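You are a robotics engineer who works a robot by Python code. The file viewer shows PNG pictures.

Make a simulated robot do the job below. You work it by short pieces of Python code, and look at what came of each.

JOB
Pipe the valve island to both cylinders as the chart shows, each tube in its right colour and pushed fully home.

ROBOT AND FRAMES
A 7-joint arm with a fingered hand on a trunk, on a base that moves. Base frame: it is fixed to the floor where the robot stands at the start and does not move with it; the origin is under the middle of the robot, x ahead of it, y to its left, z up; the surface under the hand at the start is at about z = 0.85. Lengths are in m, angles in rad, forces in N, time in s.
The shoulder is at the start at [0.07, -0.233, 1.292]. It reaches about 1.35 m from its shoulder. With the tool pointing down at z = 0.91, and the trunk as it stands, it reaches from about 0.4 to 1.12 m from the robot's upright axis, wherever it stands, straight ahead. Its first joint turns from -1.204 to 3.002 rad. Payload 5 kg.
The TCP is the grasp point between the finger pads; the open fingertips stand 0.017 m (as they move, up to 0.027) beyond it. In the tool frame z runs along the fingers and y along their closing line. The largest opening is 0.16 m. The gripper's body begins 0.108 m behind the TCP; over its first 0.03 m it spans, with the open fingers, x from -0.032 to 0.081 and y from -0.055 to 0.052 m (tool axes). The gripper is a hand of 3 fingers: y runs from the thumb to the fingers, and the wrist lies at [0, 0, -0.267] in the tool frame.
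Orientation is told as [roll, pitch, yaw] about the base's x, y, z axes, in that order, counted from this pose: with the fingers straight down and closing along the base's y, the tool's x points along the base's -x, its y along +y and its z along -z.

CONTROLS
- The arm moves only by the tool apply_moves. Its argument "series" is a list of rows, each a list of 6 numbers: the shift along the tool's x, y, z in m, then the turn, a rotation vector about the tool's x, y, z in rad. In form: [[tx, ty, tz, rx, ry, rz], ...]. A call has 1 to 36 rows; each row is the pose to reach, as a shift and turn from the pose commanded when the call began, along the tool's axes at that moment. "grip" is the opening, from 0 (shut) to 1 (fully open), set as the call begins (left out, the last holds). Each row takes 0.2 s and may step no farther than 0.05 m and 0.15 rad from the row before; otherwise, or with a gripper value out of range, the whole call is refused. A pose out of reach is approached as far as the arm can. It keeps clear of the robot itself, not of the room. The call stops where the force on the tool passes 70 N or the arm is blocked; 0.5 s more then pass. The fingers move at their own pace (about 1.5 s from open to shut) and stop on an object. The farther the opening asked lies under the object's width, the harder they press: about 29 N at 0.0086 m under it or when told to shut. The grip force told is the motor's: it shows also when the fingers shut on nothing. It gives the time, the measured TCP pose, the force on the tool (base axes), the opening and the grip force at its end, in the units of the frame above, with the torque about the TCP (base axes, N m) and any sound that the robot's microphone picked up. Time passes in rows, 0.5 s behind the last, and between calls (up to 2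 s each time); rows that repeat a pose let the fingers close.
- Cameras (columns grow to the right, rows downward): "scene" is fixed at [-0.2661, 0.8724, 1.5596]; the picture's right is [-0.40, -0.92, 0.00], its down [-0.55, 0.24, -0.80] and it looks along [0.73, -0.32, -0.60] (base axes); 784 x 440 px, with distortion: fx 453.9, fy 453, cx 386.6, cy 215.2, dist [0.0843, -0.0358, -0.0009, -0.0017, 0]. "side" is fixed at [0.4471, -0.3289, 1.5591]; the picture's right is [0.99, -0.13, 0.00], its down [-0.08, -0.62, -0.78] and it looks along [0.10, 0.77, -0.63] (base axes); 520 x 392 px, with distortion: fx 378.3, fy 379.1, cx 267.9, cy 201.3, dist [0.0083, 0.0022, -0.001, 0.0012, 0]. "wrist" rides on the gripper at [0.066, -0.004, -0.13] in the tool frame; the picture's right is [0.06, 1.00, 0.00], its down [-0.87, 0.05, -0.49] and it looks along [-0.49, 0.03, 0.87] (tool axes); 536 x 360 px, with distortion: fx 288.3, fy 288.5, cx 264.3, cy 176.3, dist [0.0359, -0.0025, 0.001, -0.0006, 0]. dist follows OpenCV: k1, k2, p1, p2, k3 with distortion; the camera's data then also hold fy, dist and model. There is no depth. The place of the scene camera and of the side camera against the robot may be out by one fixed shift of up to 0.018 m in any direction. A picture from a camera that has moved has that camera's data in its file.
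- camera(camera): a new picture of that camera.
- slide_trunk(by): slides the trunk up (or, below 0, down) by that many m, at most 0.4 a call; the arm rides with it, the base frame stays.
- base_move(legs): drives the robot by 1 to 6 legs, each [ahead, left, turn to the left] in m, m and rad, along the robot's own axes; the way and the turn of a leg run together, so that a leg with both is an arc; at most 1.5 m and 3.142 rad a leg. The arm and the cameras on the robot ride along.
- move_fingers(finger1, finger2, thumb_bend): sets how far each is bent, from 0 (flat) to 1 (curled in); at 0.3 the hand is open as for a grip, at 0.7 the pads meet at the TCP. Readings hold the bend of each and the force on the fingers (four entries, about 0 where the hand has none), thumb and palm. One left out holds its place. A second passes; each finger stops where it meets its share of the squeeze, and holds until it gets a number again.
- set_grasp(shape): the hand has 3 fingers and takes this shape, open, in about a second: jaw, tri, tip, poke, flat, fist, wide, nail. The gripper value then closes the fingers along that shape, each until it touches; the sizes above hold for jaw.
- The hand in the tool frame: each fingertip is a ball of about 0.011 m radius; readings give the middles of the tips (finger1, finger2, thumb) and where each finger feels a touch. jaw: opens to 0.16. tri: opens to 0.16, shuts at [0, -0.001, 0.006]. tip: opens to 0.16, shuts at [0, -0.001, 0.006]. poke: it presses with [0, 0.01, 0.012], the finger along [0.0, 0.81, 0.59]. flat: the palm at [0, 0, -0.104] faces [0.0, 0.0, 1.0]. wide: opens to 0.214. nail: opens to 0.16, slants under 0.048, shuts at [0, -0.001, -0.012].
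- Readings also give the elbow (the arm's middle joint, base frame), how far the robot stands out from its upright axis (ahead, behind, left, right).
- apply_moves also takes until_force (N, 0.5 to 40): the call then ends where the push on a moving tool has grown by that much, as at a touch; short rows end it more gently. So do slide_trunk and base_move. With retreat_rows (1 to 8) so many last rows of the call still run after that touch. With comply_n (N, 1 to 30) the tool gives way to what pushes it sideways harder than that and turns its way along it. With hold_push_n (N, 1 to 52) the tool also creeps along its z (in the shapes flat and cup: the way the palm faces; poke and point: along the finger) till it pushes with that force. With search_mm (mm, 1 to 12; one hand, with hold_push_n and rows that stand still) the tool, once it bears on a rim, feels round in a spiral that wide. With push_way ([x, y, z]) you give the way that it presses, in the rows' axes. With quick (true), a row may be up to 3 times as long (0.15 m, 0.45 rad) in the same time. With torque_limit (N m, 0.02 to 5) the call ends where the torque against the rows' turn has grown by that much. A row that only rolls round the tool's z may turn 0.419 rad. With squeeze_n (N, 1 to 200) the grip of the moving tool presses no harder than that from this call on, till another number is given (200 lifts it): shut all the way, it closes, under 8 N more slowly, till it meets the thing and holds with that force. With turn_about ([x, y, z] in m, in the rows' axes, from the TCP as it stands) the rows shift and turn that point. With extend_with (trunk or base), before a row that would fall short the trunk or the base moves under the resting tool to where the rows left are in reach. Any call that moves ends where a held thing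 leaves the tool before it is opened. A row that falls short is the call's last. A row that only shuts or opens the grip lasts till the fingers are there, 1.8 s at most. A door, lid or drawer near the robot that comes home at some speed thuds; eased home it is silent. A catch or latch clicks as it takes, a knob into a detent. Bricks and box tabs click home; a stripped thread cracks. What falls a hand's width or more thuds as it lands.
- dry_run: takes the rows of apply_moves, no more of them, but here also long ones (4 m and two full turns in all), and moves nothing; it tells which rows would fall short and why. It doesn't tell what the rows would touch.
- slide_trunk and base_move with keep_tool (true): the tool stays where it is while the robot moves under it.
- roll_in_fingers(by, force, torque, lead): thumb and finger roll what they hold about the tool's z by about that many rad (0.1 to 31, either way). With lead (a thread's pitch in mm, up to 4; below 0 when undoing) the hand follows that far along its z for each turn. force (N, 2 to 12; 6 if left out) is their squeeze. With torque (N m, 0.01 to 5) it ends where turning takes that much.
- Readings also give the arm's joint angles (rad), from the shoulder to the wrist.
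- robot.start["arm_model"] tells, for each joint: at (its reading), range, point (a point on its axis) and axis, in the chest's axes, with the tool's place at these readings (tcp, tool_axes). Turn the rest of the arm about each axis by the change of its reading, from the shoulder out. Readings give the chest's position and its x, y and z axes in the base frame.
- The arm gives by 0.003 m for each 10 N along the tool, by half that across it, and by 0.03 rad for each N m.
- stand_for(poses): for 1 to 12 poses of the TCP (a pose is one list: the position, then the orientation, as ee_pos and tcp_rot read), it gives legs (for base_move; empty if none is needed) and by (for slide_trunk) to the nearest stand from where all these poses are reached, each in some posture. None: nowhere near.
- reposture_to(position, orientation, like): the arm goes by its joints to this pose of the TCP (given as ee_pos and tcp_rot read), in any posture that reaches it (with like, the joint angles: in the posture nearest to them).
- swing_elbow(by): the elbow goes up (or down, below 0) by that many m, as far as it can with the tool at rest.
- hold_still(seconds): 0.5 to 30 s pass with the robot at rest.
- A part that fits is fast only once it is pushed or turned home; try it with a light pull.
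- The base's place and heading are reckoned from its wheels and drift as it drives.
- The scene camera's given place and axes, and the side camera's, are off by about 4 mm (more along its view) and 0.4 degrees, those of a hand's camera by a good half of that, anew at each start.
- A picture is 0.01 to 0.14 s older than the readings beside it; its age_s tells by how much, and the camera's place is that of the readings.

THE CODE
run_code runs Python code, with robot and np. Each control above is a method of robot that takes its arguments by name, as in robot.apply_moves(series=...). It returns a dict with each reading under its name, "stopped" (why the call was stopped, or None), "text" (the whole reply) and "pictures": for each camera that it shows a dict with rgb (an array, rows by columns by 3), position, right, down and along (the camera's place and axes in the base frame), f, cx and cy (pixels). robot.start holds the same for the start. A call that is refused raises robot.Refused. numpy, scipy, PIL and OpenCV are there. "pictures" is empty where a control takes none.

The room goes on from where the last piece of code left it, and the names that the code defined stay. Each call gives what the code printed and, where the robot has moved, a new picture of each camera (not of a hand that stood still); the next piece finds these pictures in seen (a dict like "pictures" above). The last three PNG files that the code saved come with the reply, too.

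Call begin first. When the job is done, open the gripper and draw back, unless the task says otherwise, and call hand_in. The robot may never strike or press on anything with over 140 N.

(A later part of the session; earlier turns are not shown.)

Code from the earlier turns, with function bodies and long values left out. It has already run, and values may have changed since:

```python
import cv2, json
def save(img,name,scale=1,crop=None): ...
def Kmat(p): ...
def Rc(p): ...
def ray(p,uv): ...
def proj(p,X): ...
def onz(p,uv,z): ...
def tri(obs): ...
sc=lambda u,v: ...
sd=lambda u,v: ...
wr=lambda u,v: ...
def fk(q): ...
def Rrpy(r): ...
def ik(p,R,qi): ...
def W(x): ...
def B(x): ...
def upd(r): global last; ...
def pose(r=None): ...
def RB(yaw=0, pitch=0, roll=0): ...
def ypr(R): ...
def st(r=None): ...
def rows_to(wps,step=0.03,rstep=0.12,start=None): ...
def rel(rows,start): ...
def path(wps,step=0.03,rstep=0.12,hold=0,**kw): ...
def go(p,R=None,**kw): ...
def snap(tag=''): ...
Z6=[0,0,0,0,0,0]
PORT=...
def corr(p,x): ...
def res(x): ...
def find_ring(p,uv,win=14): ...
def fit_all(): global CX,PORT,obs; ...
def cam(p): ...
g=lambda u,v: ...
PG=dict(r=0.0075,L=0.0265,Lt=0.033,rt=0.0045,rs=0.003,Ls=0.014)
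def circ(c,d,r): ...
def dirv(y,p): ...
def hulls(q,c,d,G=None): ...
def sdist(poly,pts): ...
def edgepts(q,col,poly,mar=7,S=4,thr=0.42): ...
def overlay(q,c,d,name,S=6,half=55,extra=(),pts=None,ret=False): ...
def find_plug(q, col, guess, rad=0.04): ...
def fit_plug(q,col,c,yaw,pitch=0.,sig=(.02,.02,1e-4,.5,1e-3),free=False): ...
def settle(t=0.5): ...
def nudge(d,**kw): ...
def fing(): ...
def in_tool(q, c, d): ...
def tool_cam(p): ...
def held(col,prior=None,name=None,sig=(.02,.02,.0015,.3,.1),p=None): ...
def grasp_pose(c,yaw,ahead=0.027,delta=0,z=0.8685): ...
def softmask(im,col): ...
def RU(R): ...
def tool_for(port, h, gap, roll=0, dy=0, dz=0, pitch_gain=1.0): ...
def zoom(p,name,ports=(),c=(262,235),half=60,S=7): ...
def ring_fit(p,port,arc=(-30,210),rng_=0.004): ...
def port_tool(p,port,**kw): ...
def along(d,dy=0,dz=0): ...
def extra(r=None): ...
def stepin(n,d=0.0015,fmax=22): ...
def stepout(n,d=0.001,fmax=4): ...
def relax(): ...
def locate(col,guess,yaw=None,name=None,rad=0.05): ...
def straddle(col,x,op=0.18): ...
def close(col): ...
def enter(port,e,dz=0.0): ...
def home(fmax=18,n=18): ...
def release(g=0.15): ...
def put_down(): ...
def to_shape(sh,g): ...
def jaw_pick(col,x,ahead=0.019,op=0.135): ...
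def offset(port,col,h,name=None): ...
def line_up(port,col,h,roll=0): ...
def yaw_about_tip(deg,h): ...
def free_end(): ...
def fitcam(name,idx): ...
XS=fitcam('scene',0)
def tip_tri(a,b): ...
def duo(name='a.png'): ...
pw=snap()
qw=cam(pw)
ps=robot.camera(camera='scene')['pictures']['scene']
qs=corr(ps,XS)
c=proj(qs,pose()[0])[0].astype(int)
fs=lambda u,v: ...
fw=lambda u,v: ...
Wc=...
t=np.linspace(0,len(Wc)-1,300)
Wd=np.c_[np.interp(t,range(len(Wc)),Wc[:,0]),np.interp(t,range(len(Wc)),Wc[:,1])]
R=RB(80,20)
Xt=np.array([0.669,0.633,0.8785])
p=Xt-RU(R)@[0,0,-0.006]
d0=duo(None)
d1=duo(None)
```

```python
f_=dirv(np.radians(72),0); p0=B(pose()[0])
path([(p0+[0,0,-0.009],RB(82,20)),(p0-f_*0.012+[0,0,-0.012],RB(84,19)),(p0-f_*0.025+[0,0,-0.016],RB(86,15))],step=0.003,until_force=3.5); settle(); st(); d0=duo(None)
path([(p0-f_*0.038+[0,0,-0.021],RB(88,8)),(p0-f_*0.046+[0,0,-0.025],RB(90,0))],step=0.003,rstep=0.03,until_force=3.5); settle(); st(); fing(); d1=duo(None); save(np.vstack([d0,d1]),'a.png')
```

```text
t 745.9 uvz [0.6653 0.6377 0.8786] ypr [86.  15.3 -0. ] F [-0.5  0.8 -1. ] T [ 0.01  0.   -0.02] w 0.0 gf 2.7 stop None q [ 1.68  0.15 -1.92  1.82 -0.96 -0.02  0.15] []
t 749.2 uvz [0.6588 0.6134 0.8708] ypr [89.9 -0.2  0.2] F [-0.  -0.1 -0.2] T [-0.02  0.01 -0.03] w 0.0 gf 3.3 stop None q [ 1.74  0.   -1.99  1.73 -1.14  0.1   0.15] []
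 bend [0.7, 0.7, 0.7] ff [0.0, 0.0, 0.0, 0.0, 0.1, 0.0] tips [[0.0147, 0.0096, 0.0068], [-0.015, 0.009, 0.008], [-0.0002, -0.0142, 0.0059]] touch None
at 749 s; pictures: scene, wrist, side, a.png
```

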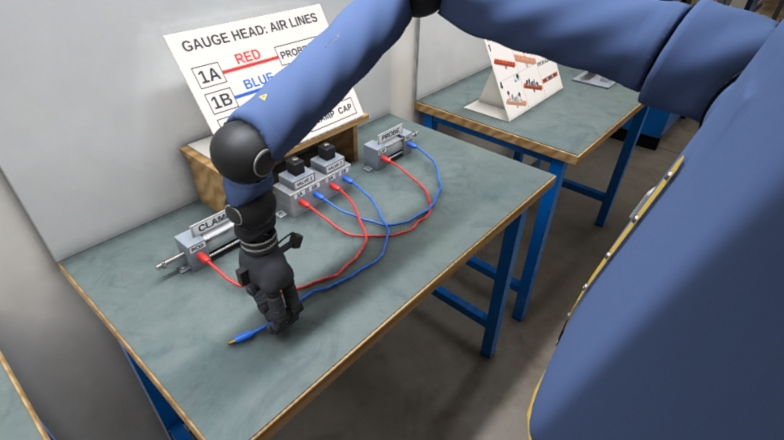

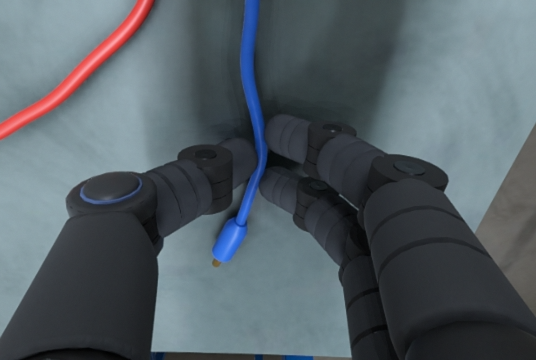

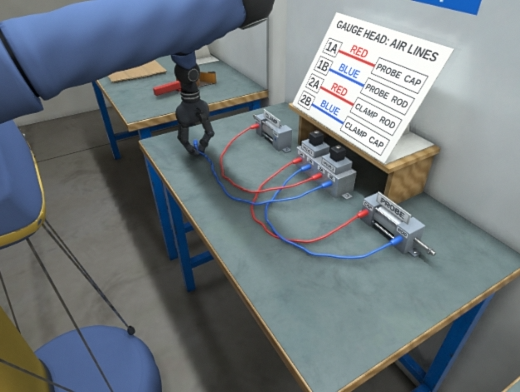

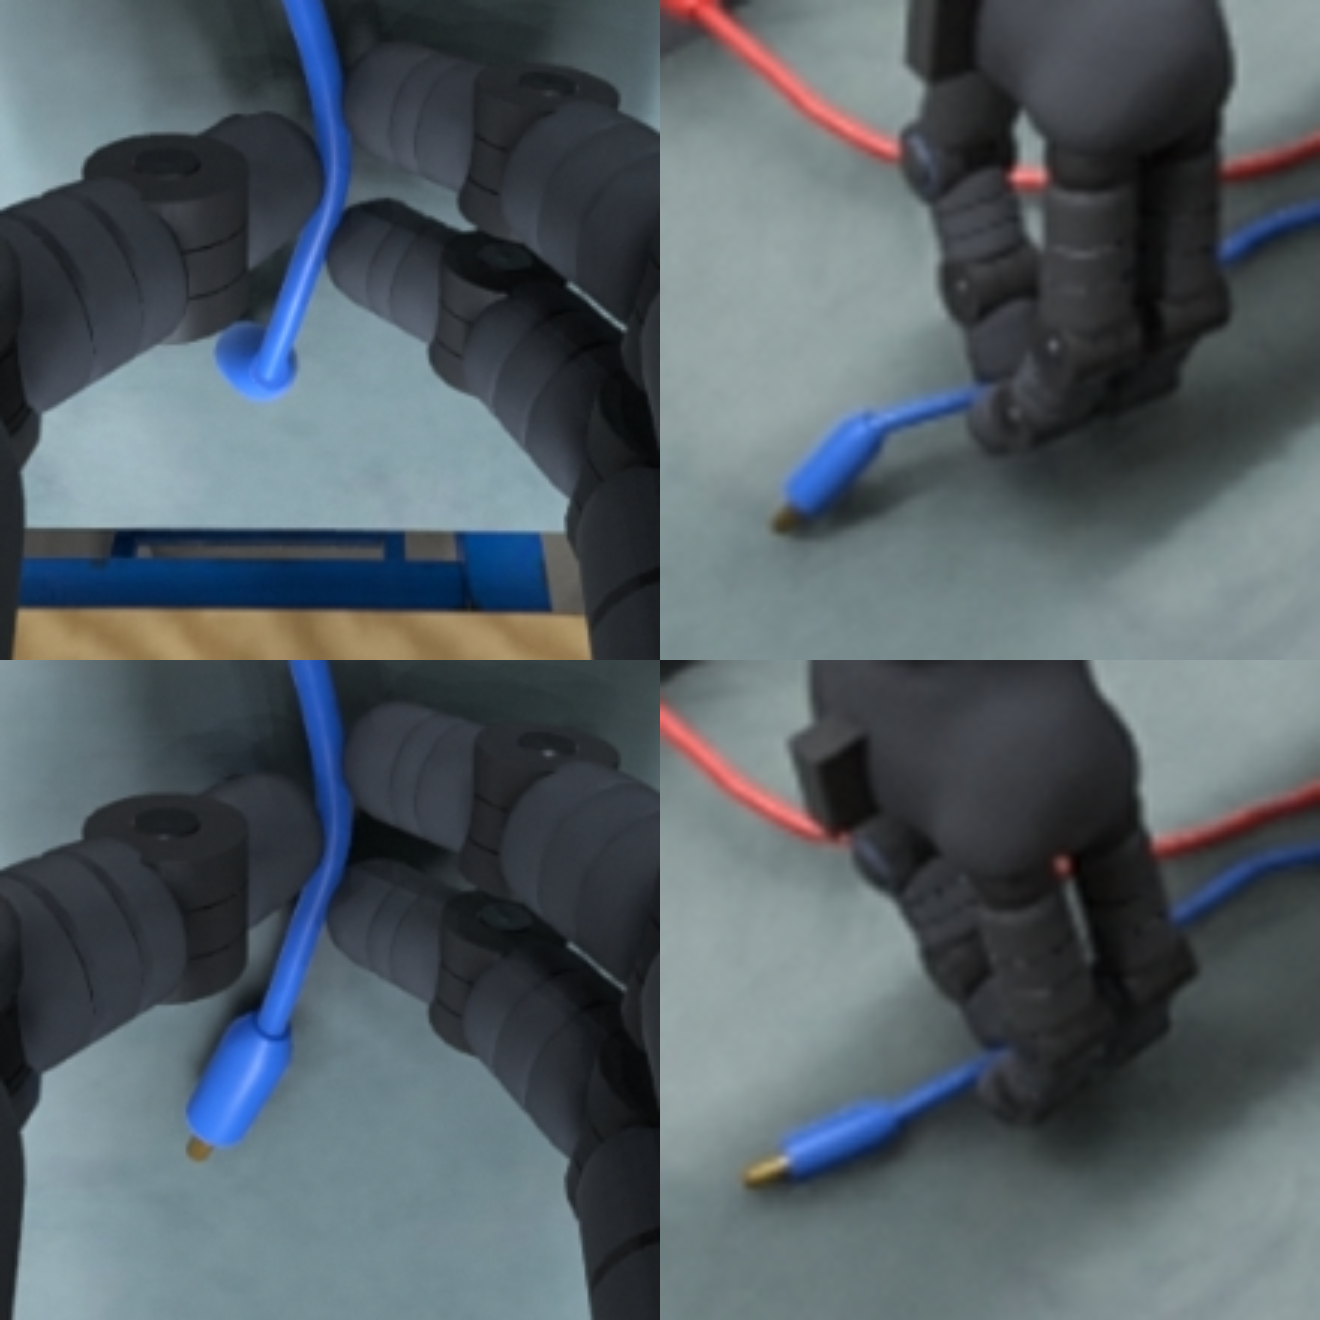

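```python
upd(robot.apply_moves(series=[Z6]*3,grip=0.3)); settle(1); xa=locate('b',[0.69,0.70]); settle(4); xb=locate('b',[0.69,0.70],name='b.png')
```

```text
plug [0.6783 0.6916 0.8575] 63.7
 plug [0.6784 0.6916 0.8575] 63.5
at 756 s; pictures: scene, wrist, side, b.png
```

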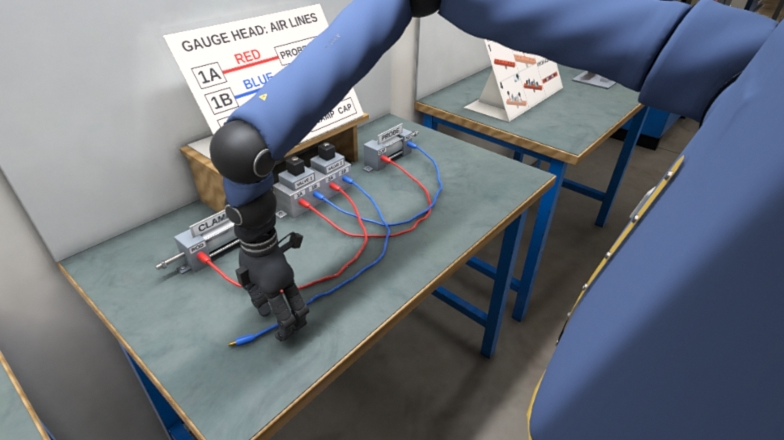

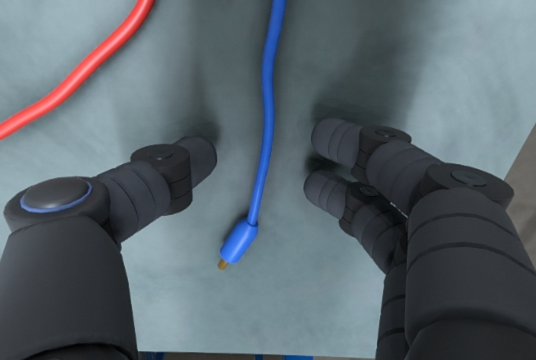

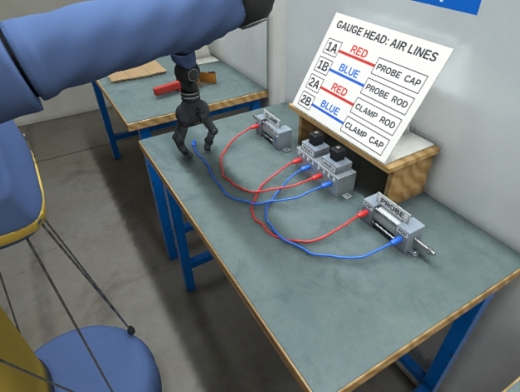

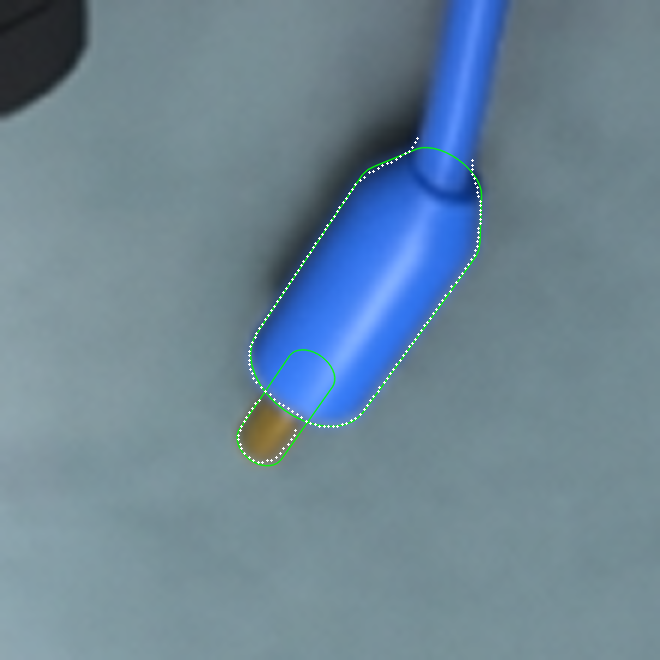

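```python
nudge([0,0,0.05],step=0.01); to_shape('nail',0.18); x=straddle('b',xb); h=close('b')
```

```text
plug [0.6788 0.6897 0.8575] 64.3
 in tool [ 28.2   0.8 -11.5] -0.6
t 768.1 uvz [0.6661 0.67   0.8491] ypr [64.3  0.1  0.1] F [0.6 0.6 0.4] T [-0.06 -0.01  0.04] w 0.0296 gf 0.1 stop stopped in row 8: the force on the tool changed by as much as was asked; the commanded pose now lies on the row's line, as far along as the tool got q [ 1.66 -0.08 -1.95  1.6  -1.18  0.07  0.56] []
 bend [0.68, 0.68, 0.53] ff [0.1, 0.1, 0.0, 0.0, 0.7, 0.0] tips [[0.0146, 0.0256, -0.012], [-0.0155, 0.0249, -0.0121], [0.0002, -0.0269, -0.013]] touch [None, None, [-0.0007, -0.0271, -0.0012]]
t 771.4 uvz [0.6657 0.6675 0.8489] ypr [64.2  0.1  0.1] F [-1.  -0.3  0.8] T [0.06 0.02 0.02] w 0.0054 gf 7.9 stop None q [ 1.66 -0.08 -1.95  1.6  -1.18  0.07  0.56] []
 bend [0.75, 0.73, 0.59] ff [1.3, 4.1, 0.1, 0.1, 6.4, 0.0] tips [[0.0145, 0.008, -0.0123], [-0.0159, 0.013, -0.0121], [-0.0003, -0.0177, -0.0127]] touch [[0.0077, 0.005, -0.0109], [-0.0144, 0.0063, -0.0096], [-0.0021, -0.0076, -0.0099]]
 z 0.008600000000000052
 held face [25.3 -0.7  8.5] yaw,pitch [-1.2 -0. ] tip [39.3 -1.   8.5]
t 774.5 uvz [0.6658 0.6689 0.8572] ypr [64.2  0.1  0.1] F [-0.2 -0.7  0.4] T [-0.03  0.   -0.02] w 0.0028 gf 18.4 stop None q [ 1.67 -0.08 -1.94  1.61 -1.19  0.08  0.56] []
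 bend [0.75, 0.73, 0.59] ff [1.7, 9.0, 0.0, 0.0, 15.0, 0.0] tips [[0.0148, 0.0083, -0.0115], [-0.0159, 0.013, -0.0121], [0.0003, -0.0151, -0.0137]] touch [[0.0073, 0.0058, -0.0121], [-0.0128, 0.0056, -0.0105], [-0.0021, -0.0067, -0.0097]]
 held face [24.3 -4.2  8.5] yaw,pitch [-12.2  -0.9] tip [38.  -7.1  8.2]
at 775 s; pictures: scene, wrist, side, a.png, b.png
```

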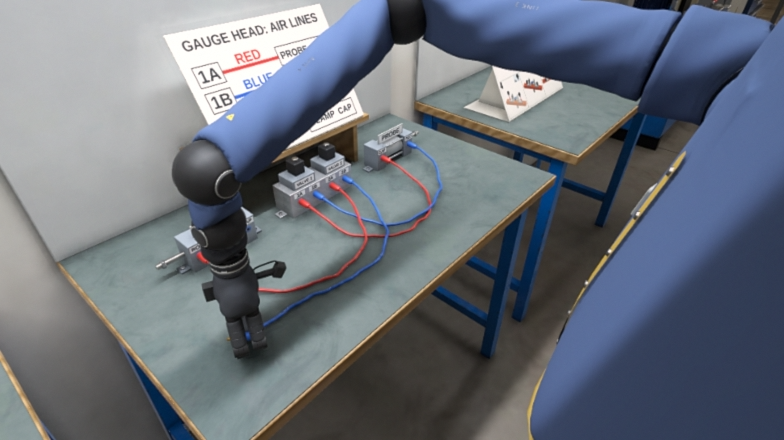

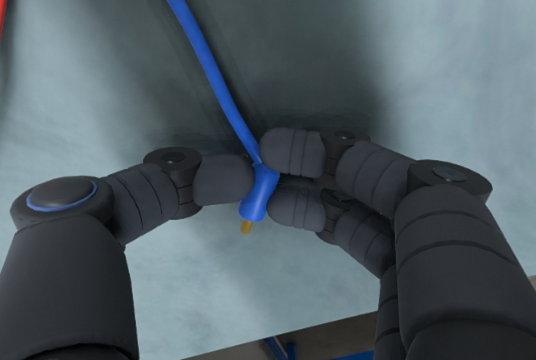

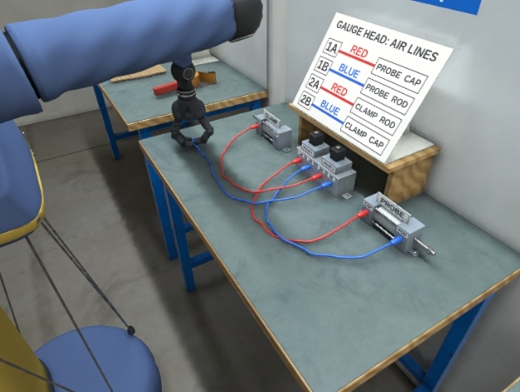

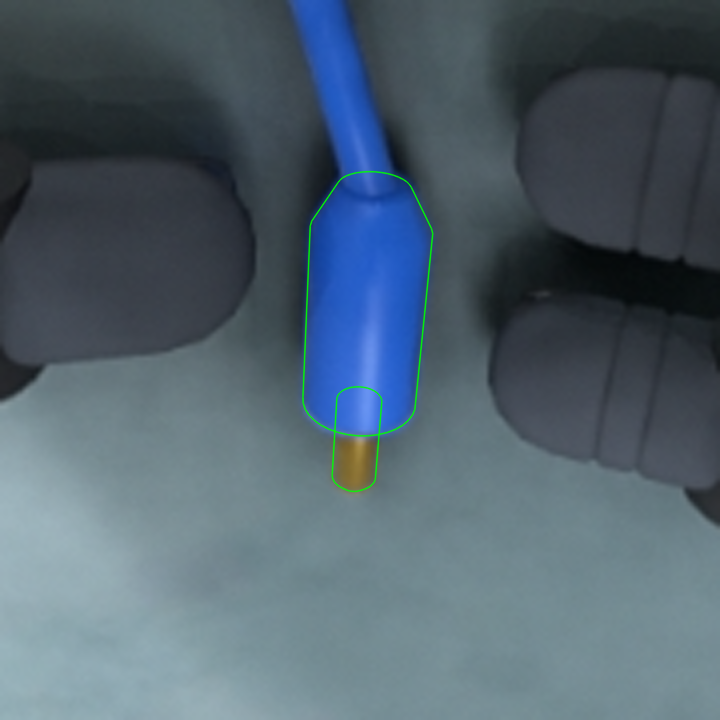

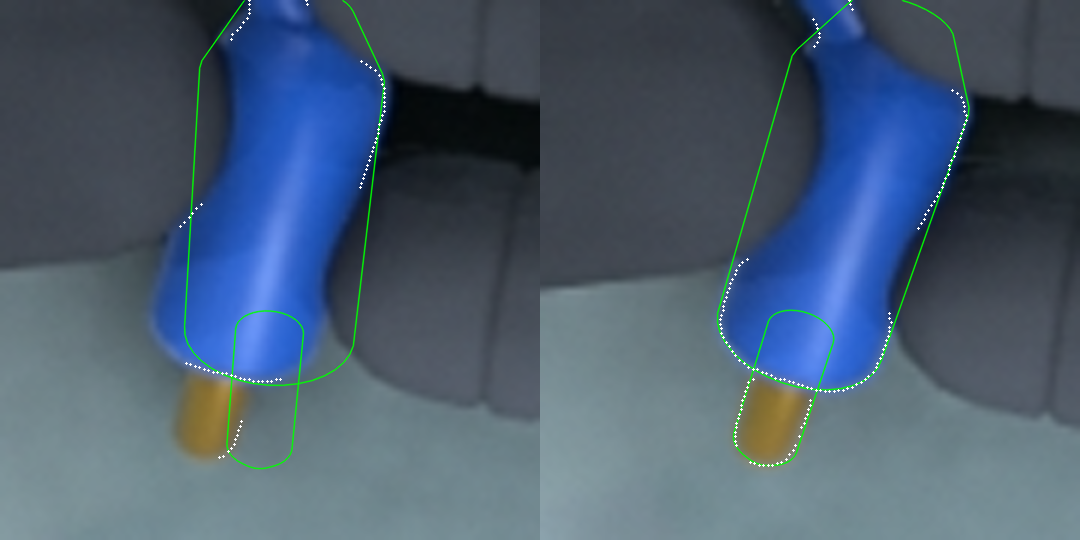

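```python
hh=h.copy(); hh[4]=0
p,R=tool_for('CC',hh,0.05); print(p,ypr(R))
path([([0.675,0.65,0.93],RB(60)),([0.75,0.56,0.95],RB(30))],step=0.012); settle(); st()
hh,_=held('b',prior=hh,sig=(.02,.02,1e-4,.3,.001),name='b.png')
p,R=tool_for('CC',hh,0.05)
path([(p+[-0.01,0,0.03],R),(p,R)],step=0.01); settle(); st(); fing()
p,R=tool_for('CC',hh,0.018); go(p,R,step=0.008,until_force=6); settle(); st()
e,hh=offset('CC','b',hh)
nudge(along(e[0]-0.008,e[1],e[2]),step=0.004,until_force=4); settle(); st(); fing()
e,hh=offset('CC','b',hh,'a.png')
```

```text
[0.82   0.4995 0.8814] [11.7571 -0.      0.    ]
t 779.0 uvz [0.7494 0.5604 0.9499] ypr [29.8  0.1  0.2] F [-1.1 -0.7  0.1] T [-0.    0.04  0.02] w 0.0027 gf 18.2 stop None q [ 1.82  0.1  -1.96  1.65 -1.19  0.22  1.02] []
 held face [24.  -4.8  8.5] yaw,pitch [-11.1   0. ] tip [37.8 -7.5  8.5]
t 782.8 uvz [0.8205 0.5001 0.884 ] ypr [10.8 -0.  -0.3] F [-0.3 -0.2  0.7] T [ 0.01  0.04 -0.03] w 0.0026 gf 18.0 stop None q [ 1.72  0.15 -2.    1.5  -1.18  0.17  1.16] []
 bend [0.76, 0.73, 0.6] ff [1.5, 9.4, 0.1, 0.0, 14.1, 0.0] tips [[0.0144, 0.0077, -0.012], [-0.0159, 0.013, -0.0121], [0.0003, -0.0151, -0.0137]] touch [[0.0062, 0.0049, -0.0121], [-0.0134, 0.0049, -0.0093], [-0.0019, -0.0072, -0.0104]]
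t 785.0 uvz [0.8535 0.4994 0.8804] ypr [10.7  0.2  0.2] F [ 0.   1.  -1.1] T [-0.04 -0.    0.03] w 0.0023 gf 18.1 stop None q [ 1.71  0.13 -2.01  1.41 -1.17  0.2   1.09] []
 port - tip (mm) [17.2  1.8  0.6] ring [240.6 255.2] 68
t 786.5 uvz [0.8614 0.5009 0.879 ] ypr [10.7  0.2  0.2] F [-0.5  0.4  0.2] T [0.01 0.   0.02] w 0.0023 gf 18.2 stop None q [ 1.71  0.12 -2.02  1.38 -1.17  0.21  1.08] []
 bend [0.76, 0.73, 0.6] ff [1.6, 9.5, 0.1, 0.0, 14.0, 0.0] tips [[0.0144, 0.0077, -0.012], [-0.0159, 0.013, -0.0121], [0.0003, -0.0151, -0.0137]] touch [[0.0068, 0.005, -0.0126], [-0.0131, 0.0045, -0.01], [-0.0021, -0.0068, -0.0115]]
 port - tip (mm) [ 8.6 -0.5  0.3] ring [239.9 243.2] 50
at 787 s; pictures: scene, wrist, side, b.png, a.png
```

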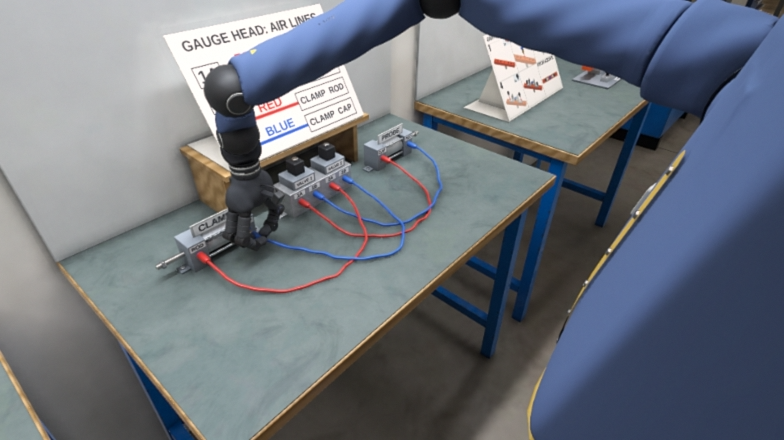

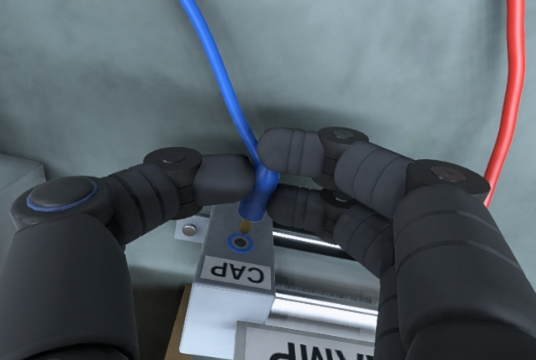

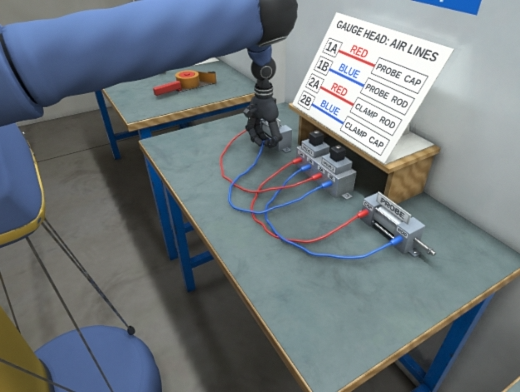

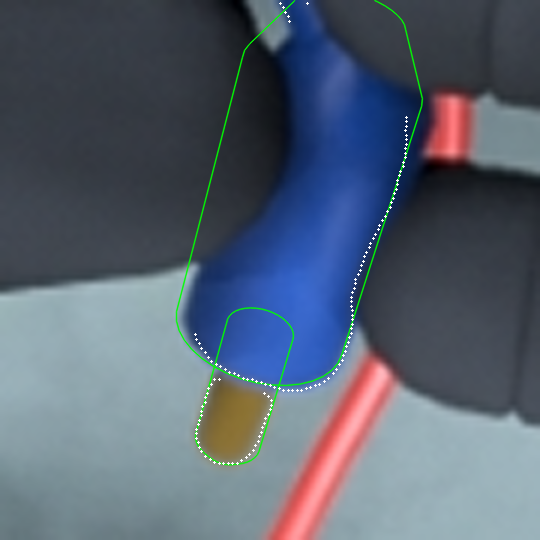

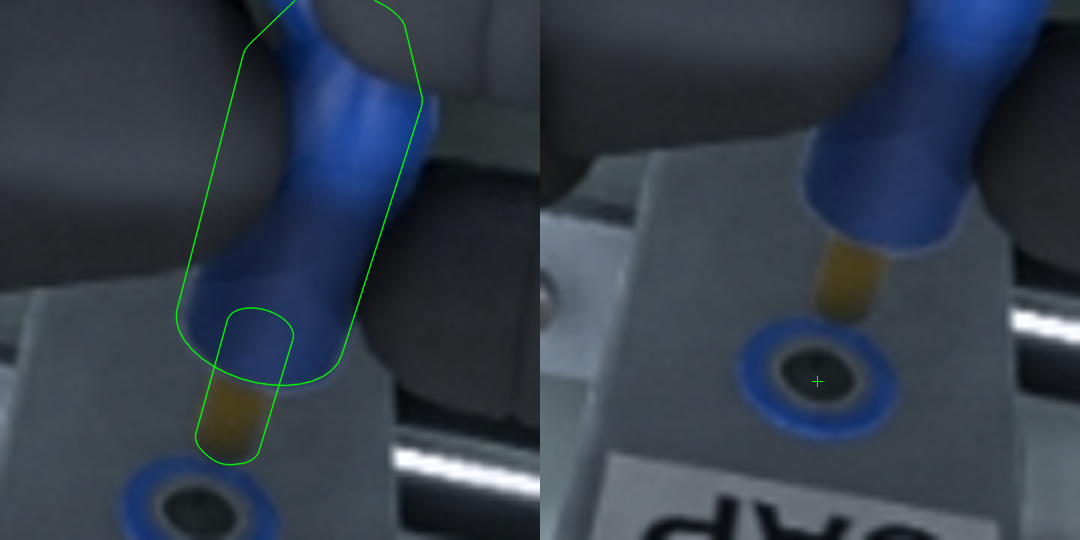

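```python
tip=hh[:3]+dirv(*hh[3:])*PG['Ls']; hh[3]=np.radians(-14); hh[:3]=tip-dirv(*hh[3:])*PG['Ls']
yaw_about_tip(2.8,hh); settle(); st(); e,hh=offset('CC','b',hh,'b.png')
if abs(e[1])<0.0015 and abs(e[2])<0.0015: enter('CC',e,0.5*e[2])
```

```text
t 787.5 uvz [0.8628 0.5003 0.8808] ypr [13.2  0.3  0.2] F [ 0.1 -0.2  0.4] T [ 0.02 -0.02  0.  ] w 0.0023 gf 17.8 stop None q [ 1.72  0.12 -2.03  1.38 -1.15  0.22  1.04] []
 port - tip (mm) [ 8.2 -0.5 -0.1] ring [239.3 242. ] 50
t 791.0 uvz [0.8741 0.4991 0.8813] ypr [13.3  0.3  0.2] F [-3.7  1.5  0.4] T [-0.02 -0.06  0.03] w 0.0023 gf 18.0 stop None q [ 1.72  0.11 -2.04  1.35 -1.15  0.23  1.02] []
 depth about 3.1 mm
at 791 s; pictures: scene, wrist, side, b.png, a.png
```

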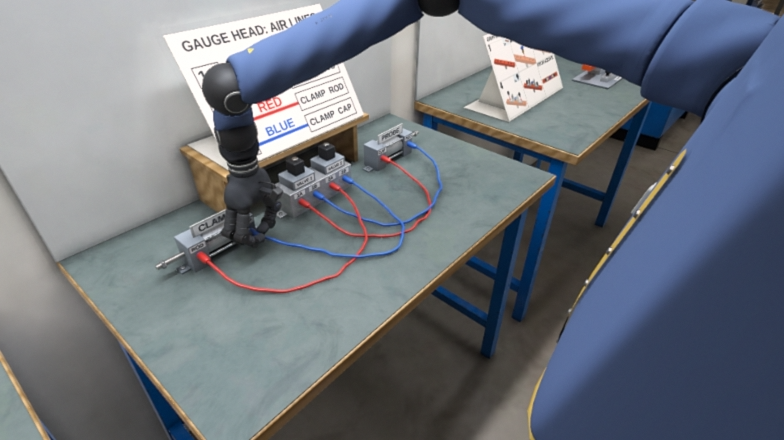

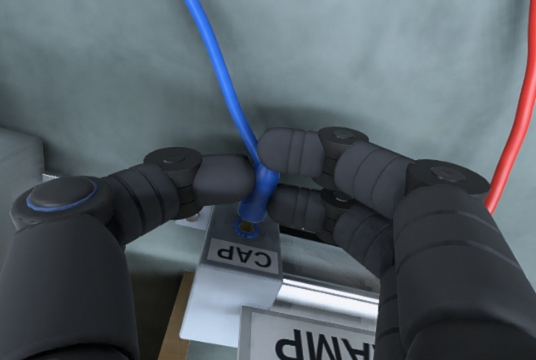

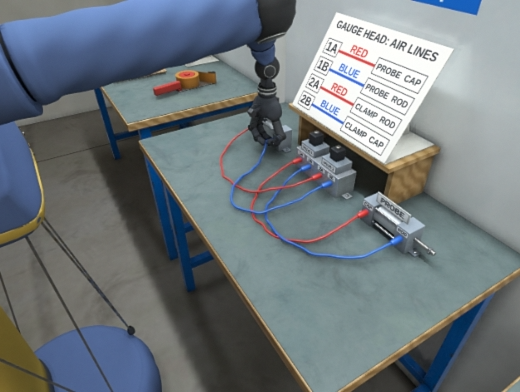

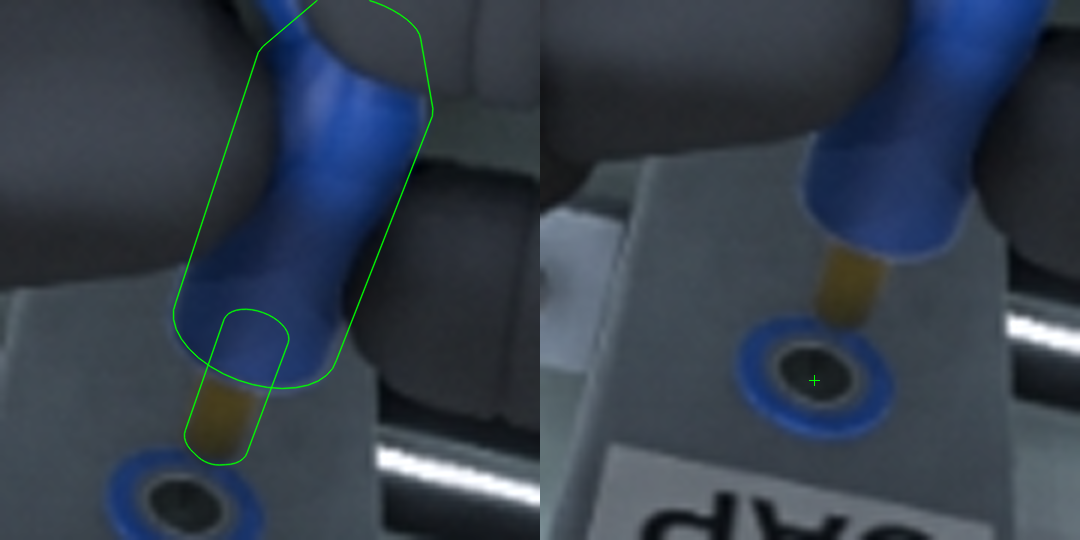

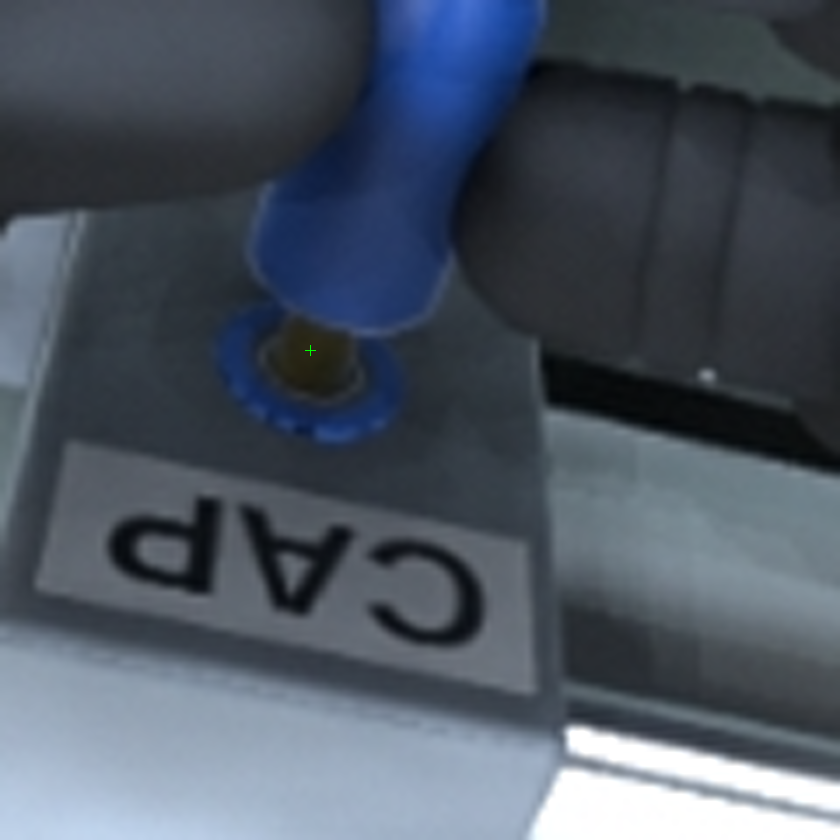

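```python
ok=home(); print(ok)
```

```text
[0.8747 0.4993 0.8818] [-4.7  0.1  1.1] [2.5, 9.7, 0.0, 0.1, 14.9, 0.0] 
[0.8765 0.4987 0.881 ] [-3.1  0.5  0.9] [2.4, 10.3, 0.0, 0.0, 14.5, 0.0] 
[0.8769 0.4989 0.8809] [-5.1 -0.   1.7] [2.6, 10.1, 0.1, 0.0, 14.7, 0.1] 
[0.8784 0.4995 0.8805] [-7.4  1.   1.3] [3.2, 10.5, 0.1, 0.1, 14.6, 0.0] 
[0.878  0.4996 0.8801] [-10.   -0.2   2.2] [3.7, 9.9, 0.0, 0.0, 15.2, 0.0] 
[0.8806 0.4991 0.8813] [-10.4   0.7   1.8] [3.6, 10.9, 0.0, 0.1, 14.8, 0.0] 
[0.8815 0.4983 0.8798] [-9.1  0.6  1.6] [3.5, 10.1, 0.0, 0.0, 15.3, 0.0] snap
[0.8842 0.5    0.8796] [-9.5  0.5  2.1] [3.8, 10.7, 0.0, 0.0, 14.8, 0.0] 
[0.8846 0.5001 0.8798] [-15.5  -0.4   2.4] [5.4, 10.5, 0.0, 0.0, 15.8, 0.0] 
[0.8842 0.5003 0.8807] [-21.4  -1.1   2.6] [7.4, 10.4, 0.0, 0.0, 16.4, 0.0] 
[0.8837 0.5002 0.8808] [-10.    1.3   2. ] 
[0.8837 0.4989 0.8815] [-6.9  2.5  1.6] 
[0.8835 0.4992 0.8816] [-3.4  2.1  0.7] 
[0.8835 0.4992 0.8816] [-2.   0.9  1.2] 
[0.882  0.4982 0.8823] [3.8 1.7 1.1] 
True
at 803 s; pictures: scene, wrist, side, a.png
```

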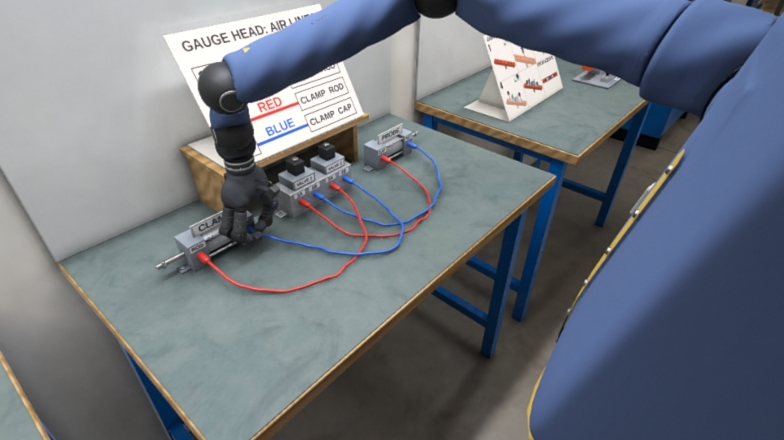

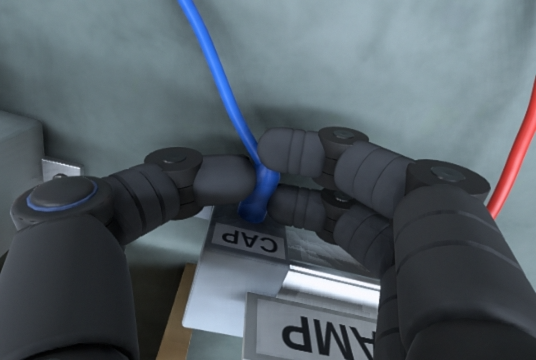

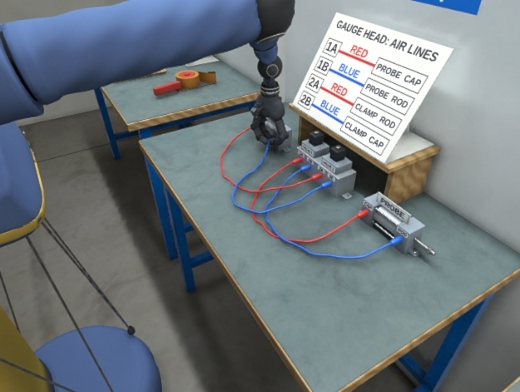

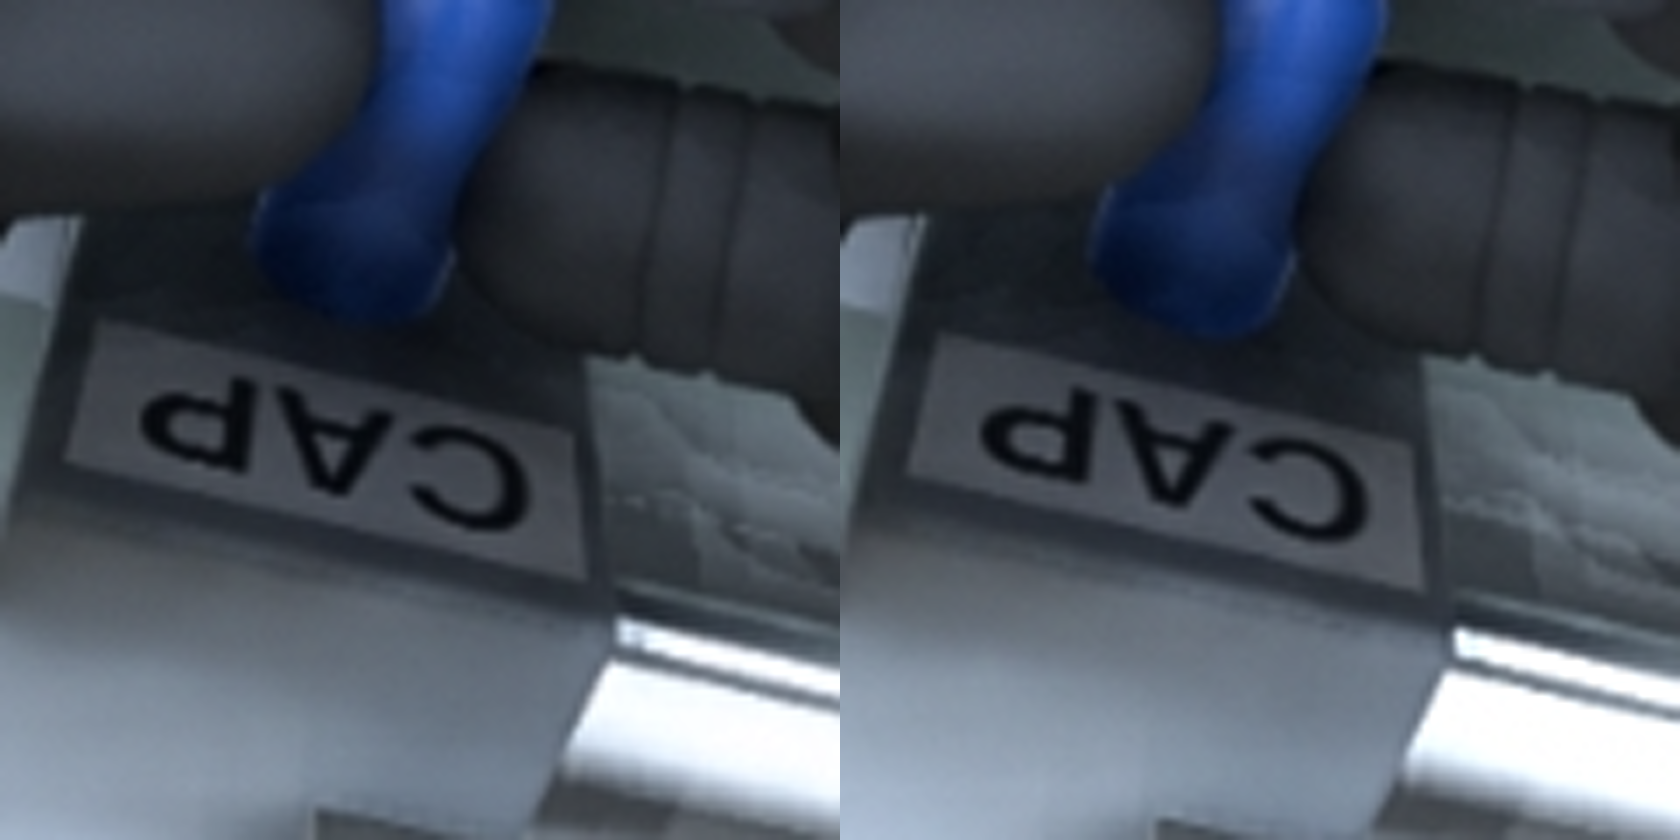

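```python
release(0.17)
go([0.80,0.5,0.98],RB(0)); upd(robot.set_grasp(shape='jaw'))
tiles={}
for v,ks in [(0.56,['CR','CC']),(0.27,['1A','1B','2A','2B']),(-0.02,['PC','PR'])]:
    go([0.85,v,0.975],RB(0,0),step=0.02,until_force=None) if False else go([0.85,v,0.975],RB(0,0),step=0.02)
    settle(); st(); p=snap(); q=cam(p)
    for k in ks:
        c=proj(q,W(PORT[k]-[0.008,0,0]))[0].round().astype(int)
        t=cv2.resize(p['rgb'][c[1]-34:c[1]+30,c[0]-26:c[0]+26],None,fx=7,fy=7,interpolation=cv2.INTER_CUBIC)[::-1,::-1].copy(); tiles[k]=t
save(np.vstack([np.hstack([tiles[k] for k in ['1A','1B','2A','2B']]),np.hstack([tiles[k] for k in ['CR','CC','PC','PR']])]),'b.png')
```

```text
t 805.3 uvz [0.8823 0.4982 0.882 ] ypr [13.5  0.1  0. ] F [ 0.2 -1.   0.5] T [-0.02 -0.04 -0.01] w 0.0276 gf 0.1 stop None q [ 1.71  0.1  -2.04  1.31 -1.16  0.24  0.99] []
   {'mean force': [-0.14, 0.14, 0.32]}
t 807.7 uvz [0.8697 0.4989 0.914 ] ypr [13.5  0.1  0. ] F [-0.4  0.2  1.1] T [0.01 0.   0.  ] w 0.0276 gf 0.1 stop None q [ 1.76  0.12 -2.02  1.37 -1.18  0.26  1.02] []
t 812.9 uvz [0.8486 0.5595 0.974 ] ypr [ 0.1 -0.1  0.2] F [ 0.1 -0.6  0. ] T [ 0.02 -0.01  0.01] w 0.1595 gf 0.0 stop None q [ 1.82  0.05 -1.98  1.38 -1.22  0.32  1.33] []
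t 817.4 uvz [0.849  0.2684 0.9752] ypr [-0.3  0.4  0.1] F [-0.  -0.5 -0.3] T [-0.01  0.04  0.05] w 0.1595 gf 0.0 stop None q [ 1.9   0.48 -2.1   1.64 -1.18  0.26  1.14] []
t 821.5 uvz [ 0.8503 -0.018   0.9763] ypr [-0.2  0.1  0.1] F [0.1 0.9 0.7] T [-0.03  0.   -0.03] w 0.1595 gf 0.1 stop None q [ 1.99  0.8  -2.26  1.56 -1.19  0.28  0.72] []
at 821 s; pictures: scene, wrist, side, a.png, b.png
```

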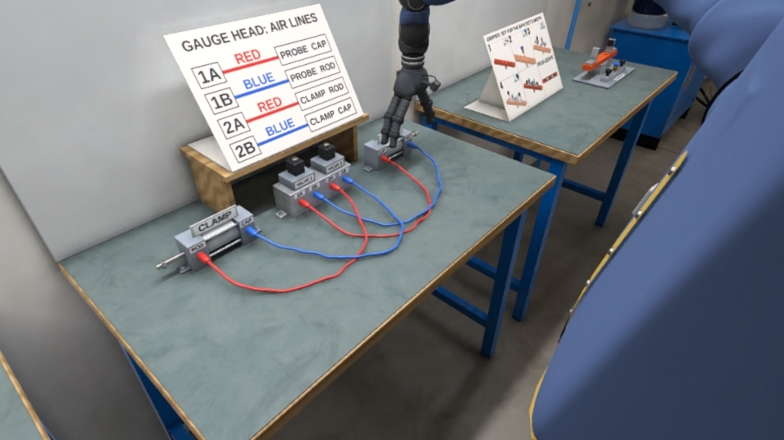

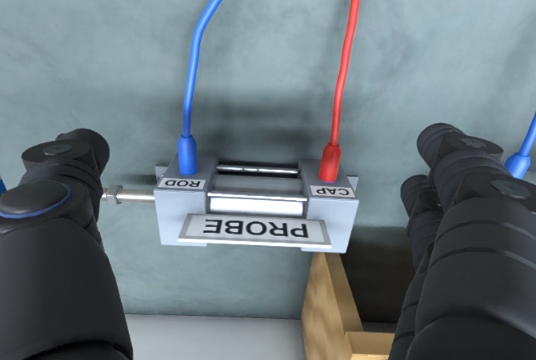

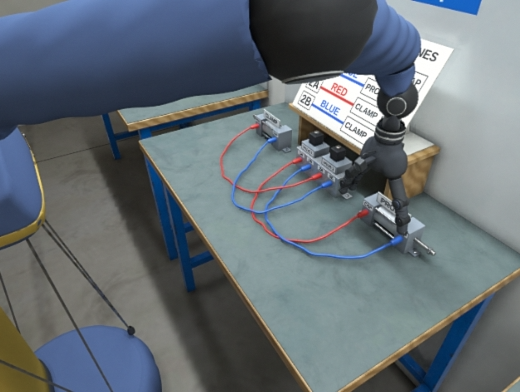

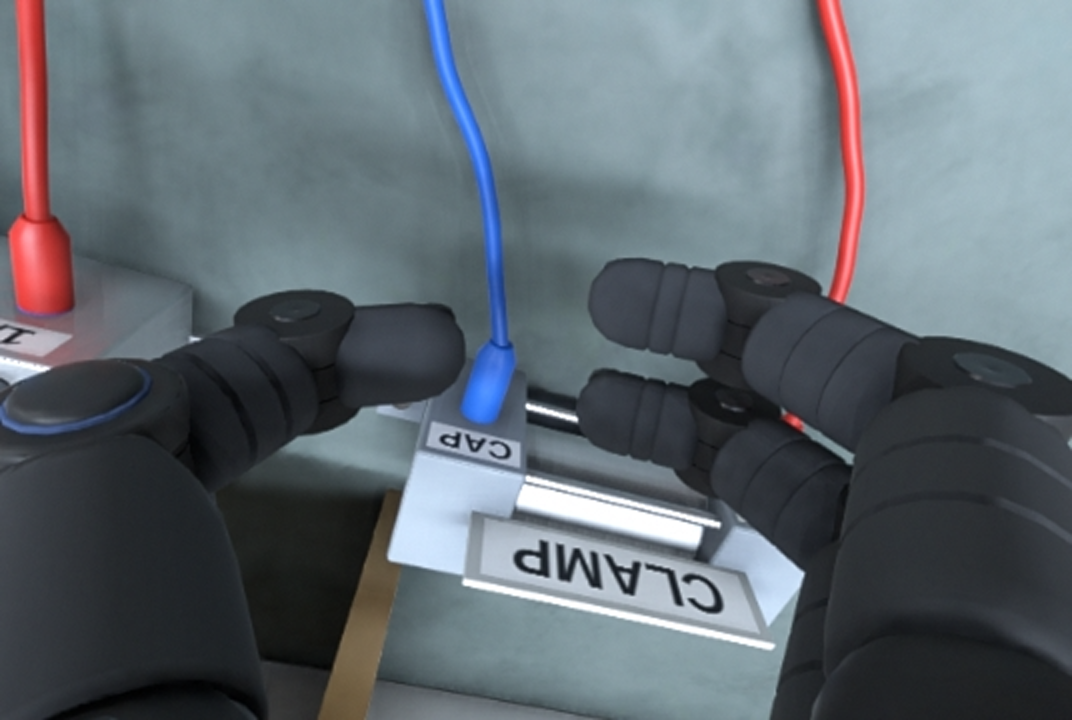

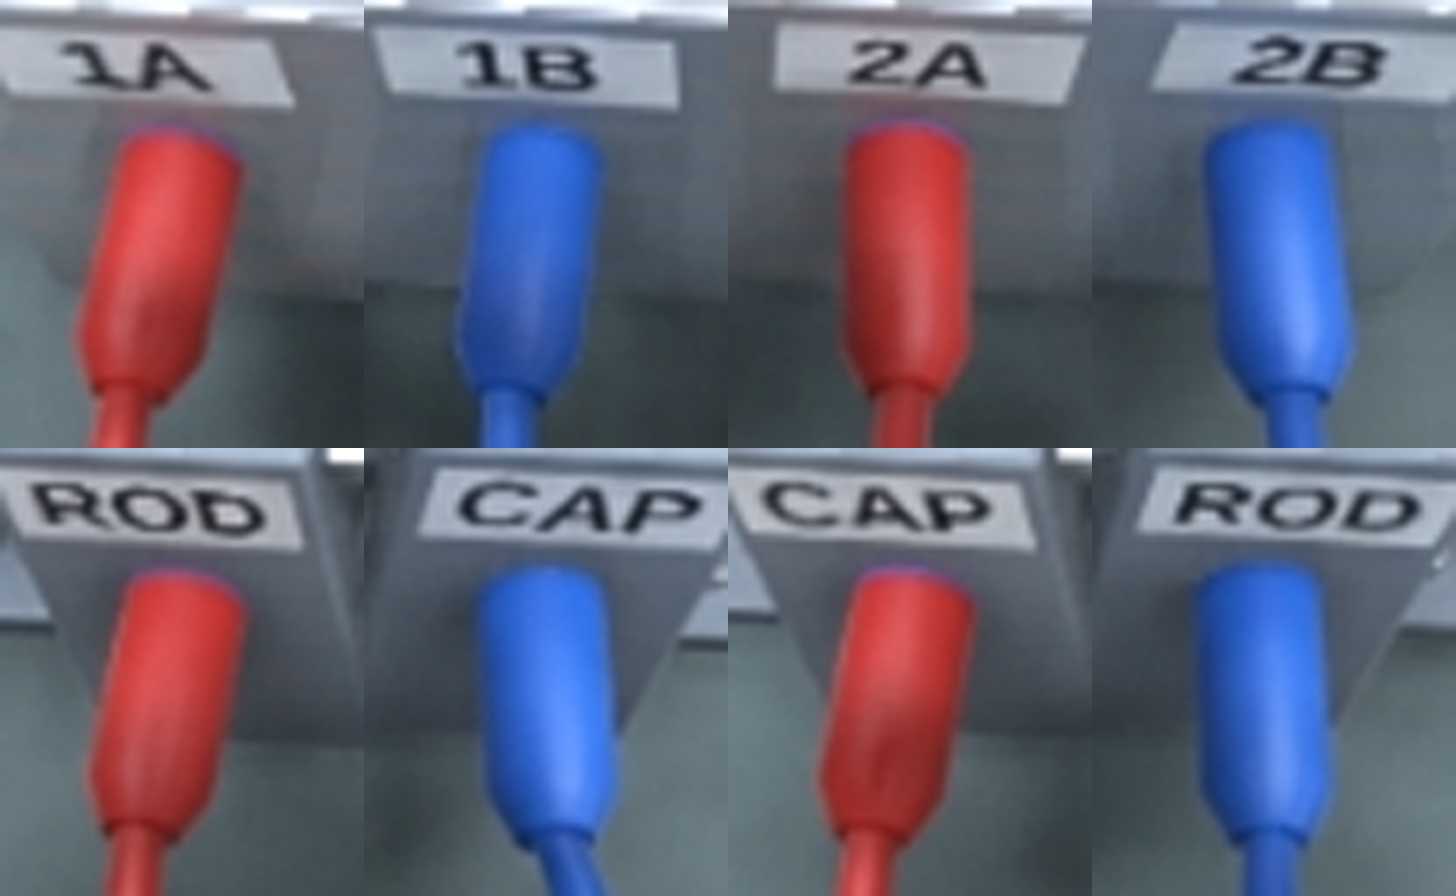

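```python
path([([0.76,0.0,1.05],RB(0)),([0.62,0.27,1.16],RB(0))]); settle(3); st()
save(snap()['rgb'][::-1,::-1].copy(),'a.png',2.5)
save(robot.camera(camera='scene')['pictures']['scene']['rgb'],'b.png',3.5,(140,0,470,310))
```

```text
t 828.6 uvz [0.6198 0.2718 1.1627] ypr [ 0.2 -0.   0.1] F [-0.3  0.7  0.4] T [-0.02 -0.    0.01] w 0.1595 gf 0.0 stop None q [ 2.28  0.64 -2.02  2.21 -1.24  0.44  1.51] []
at 829 s; pictures: scene, wrist, side, a.png, b.png
```

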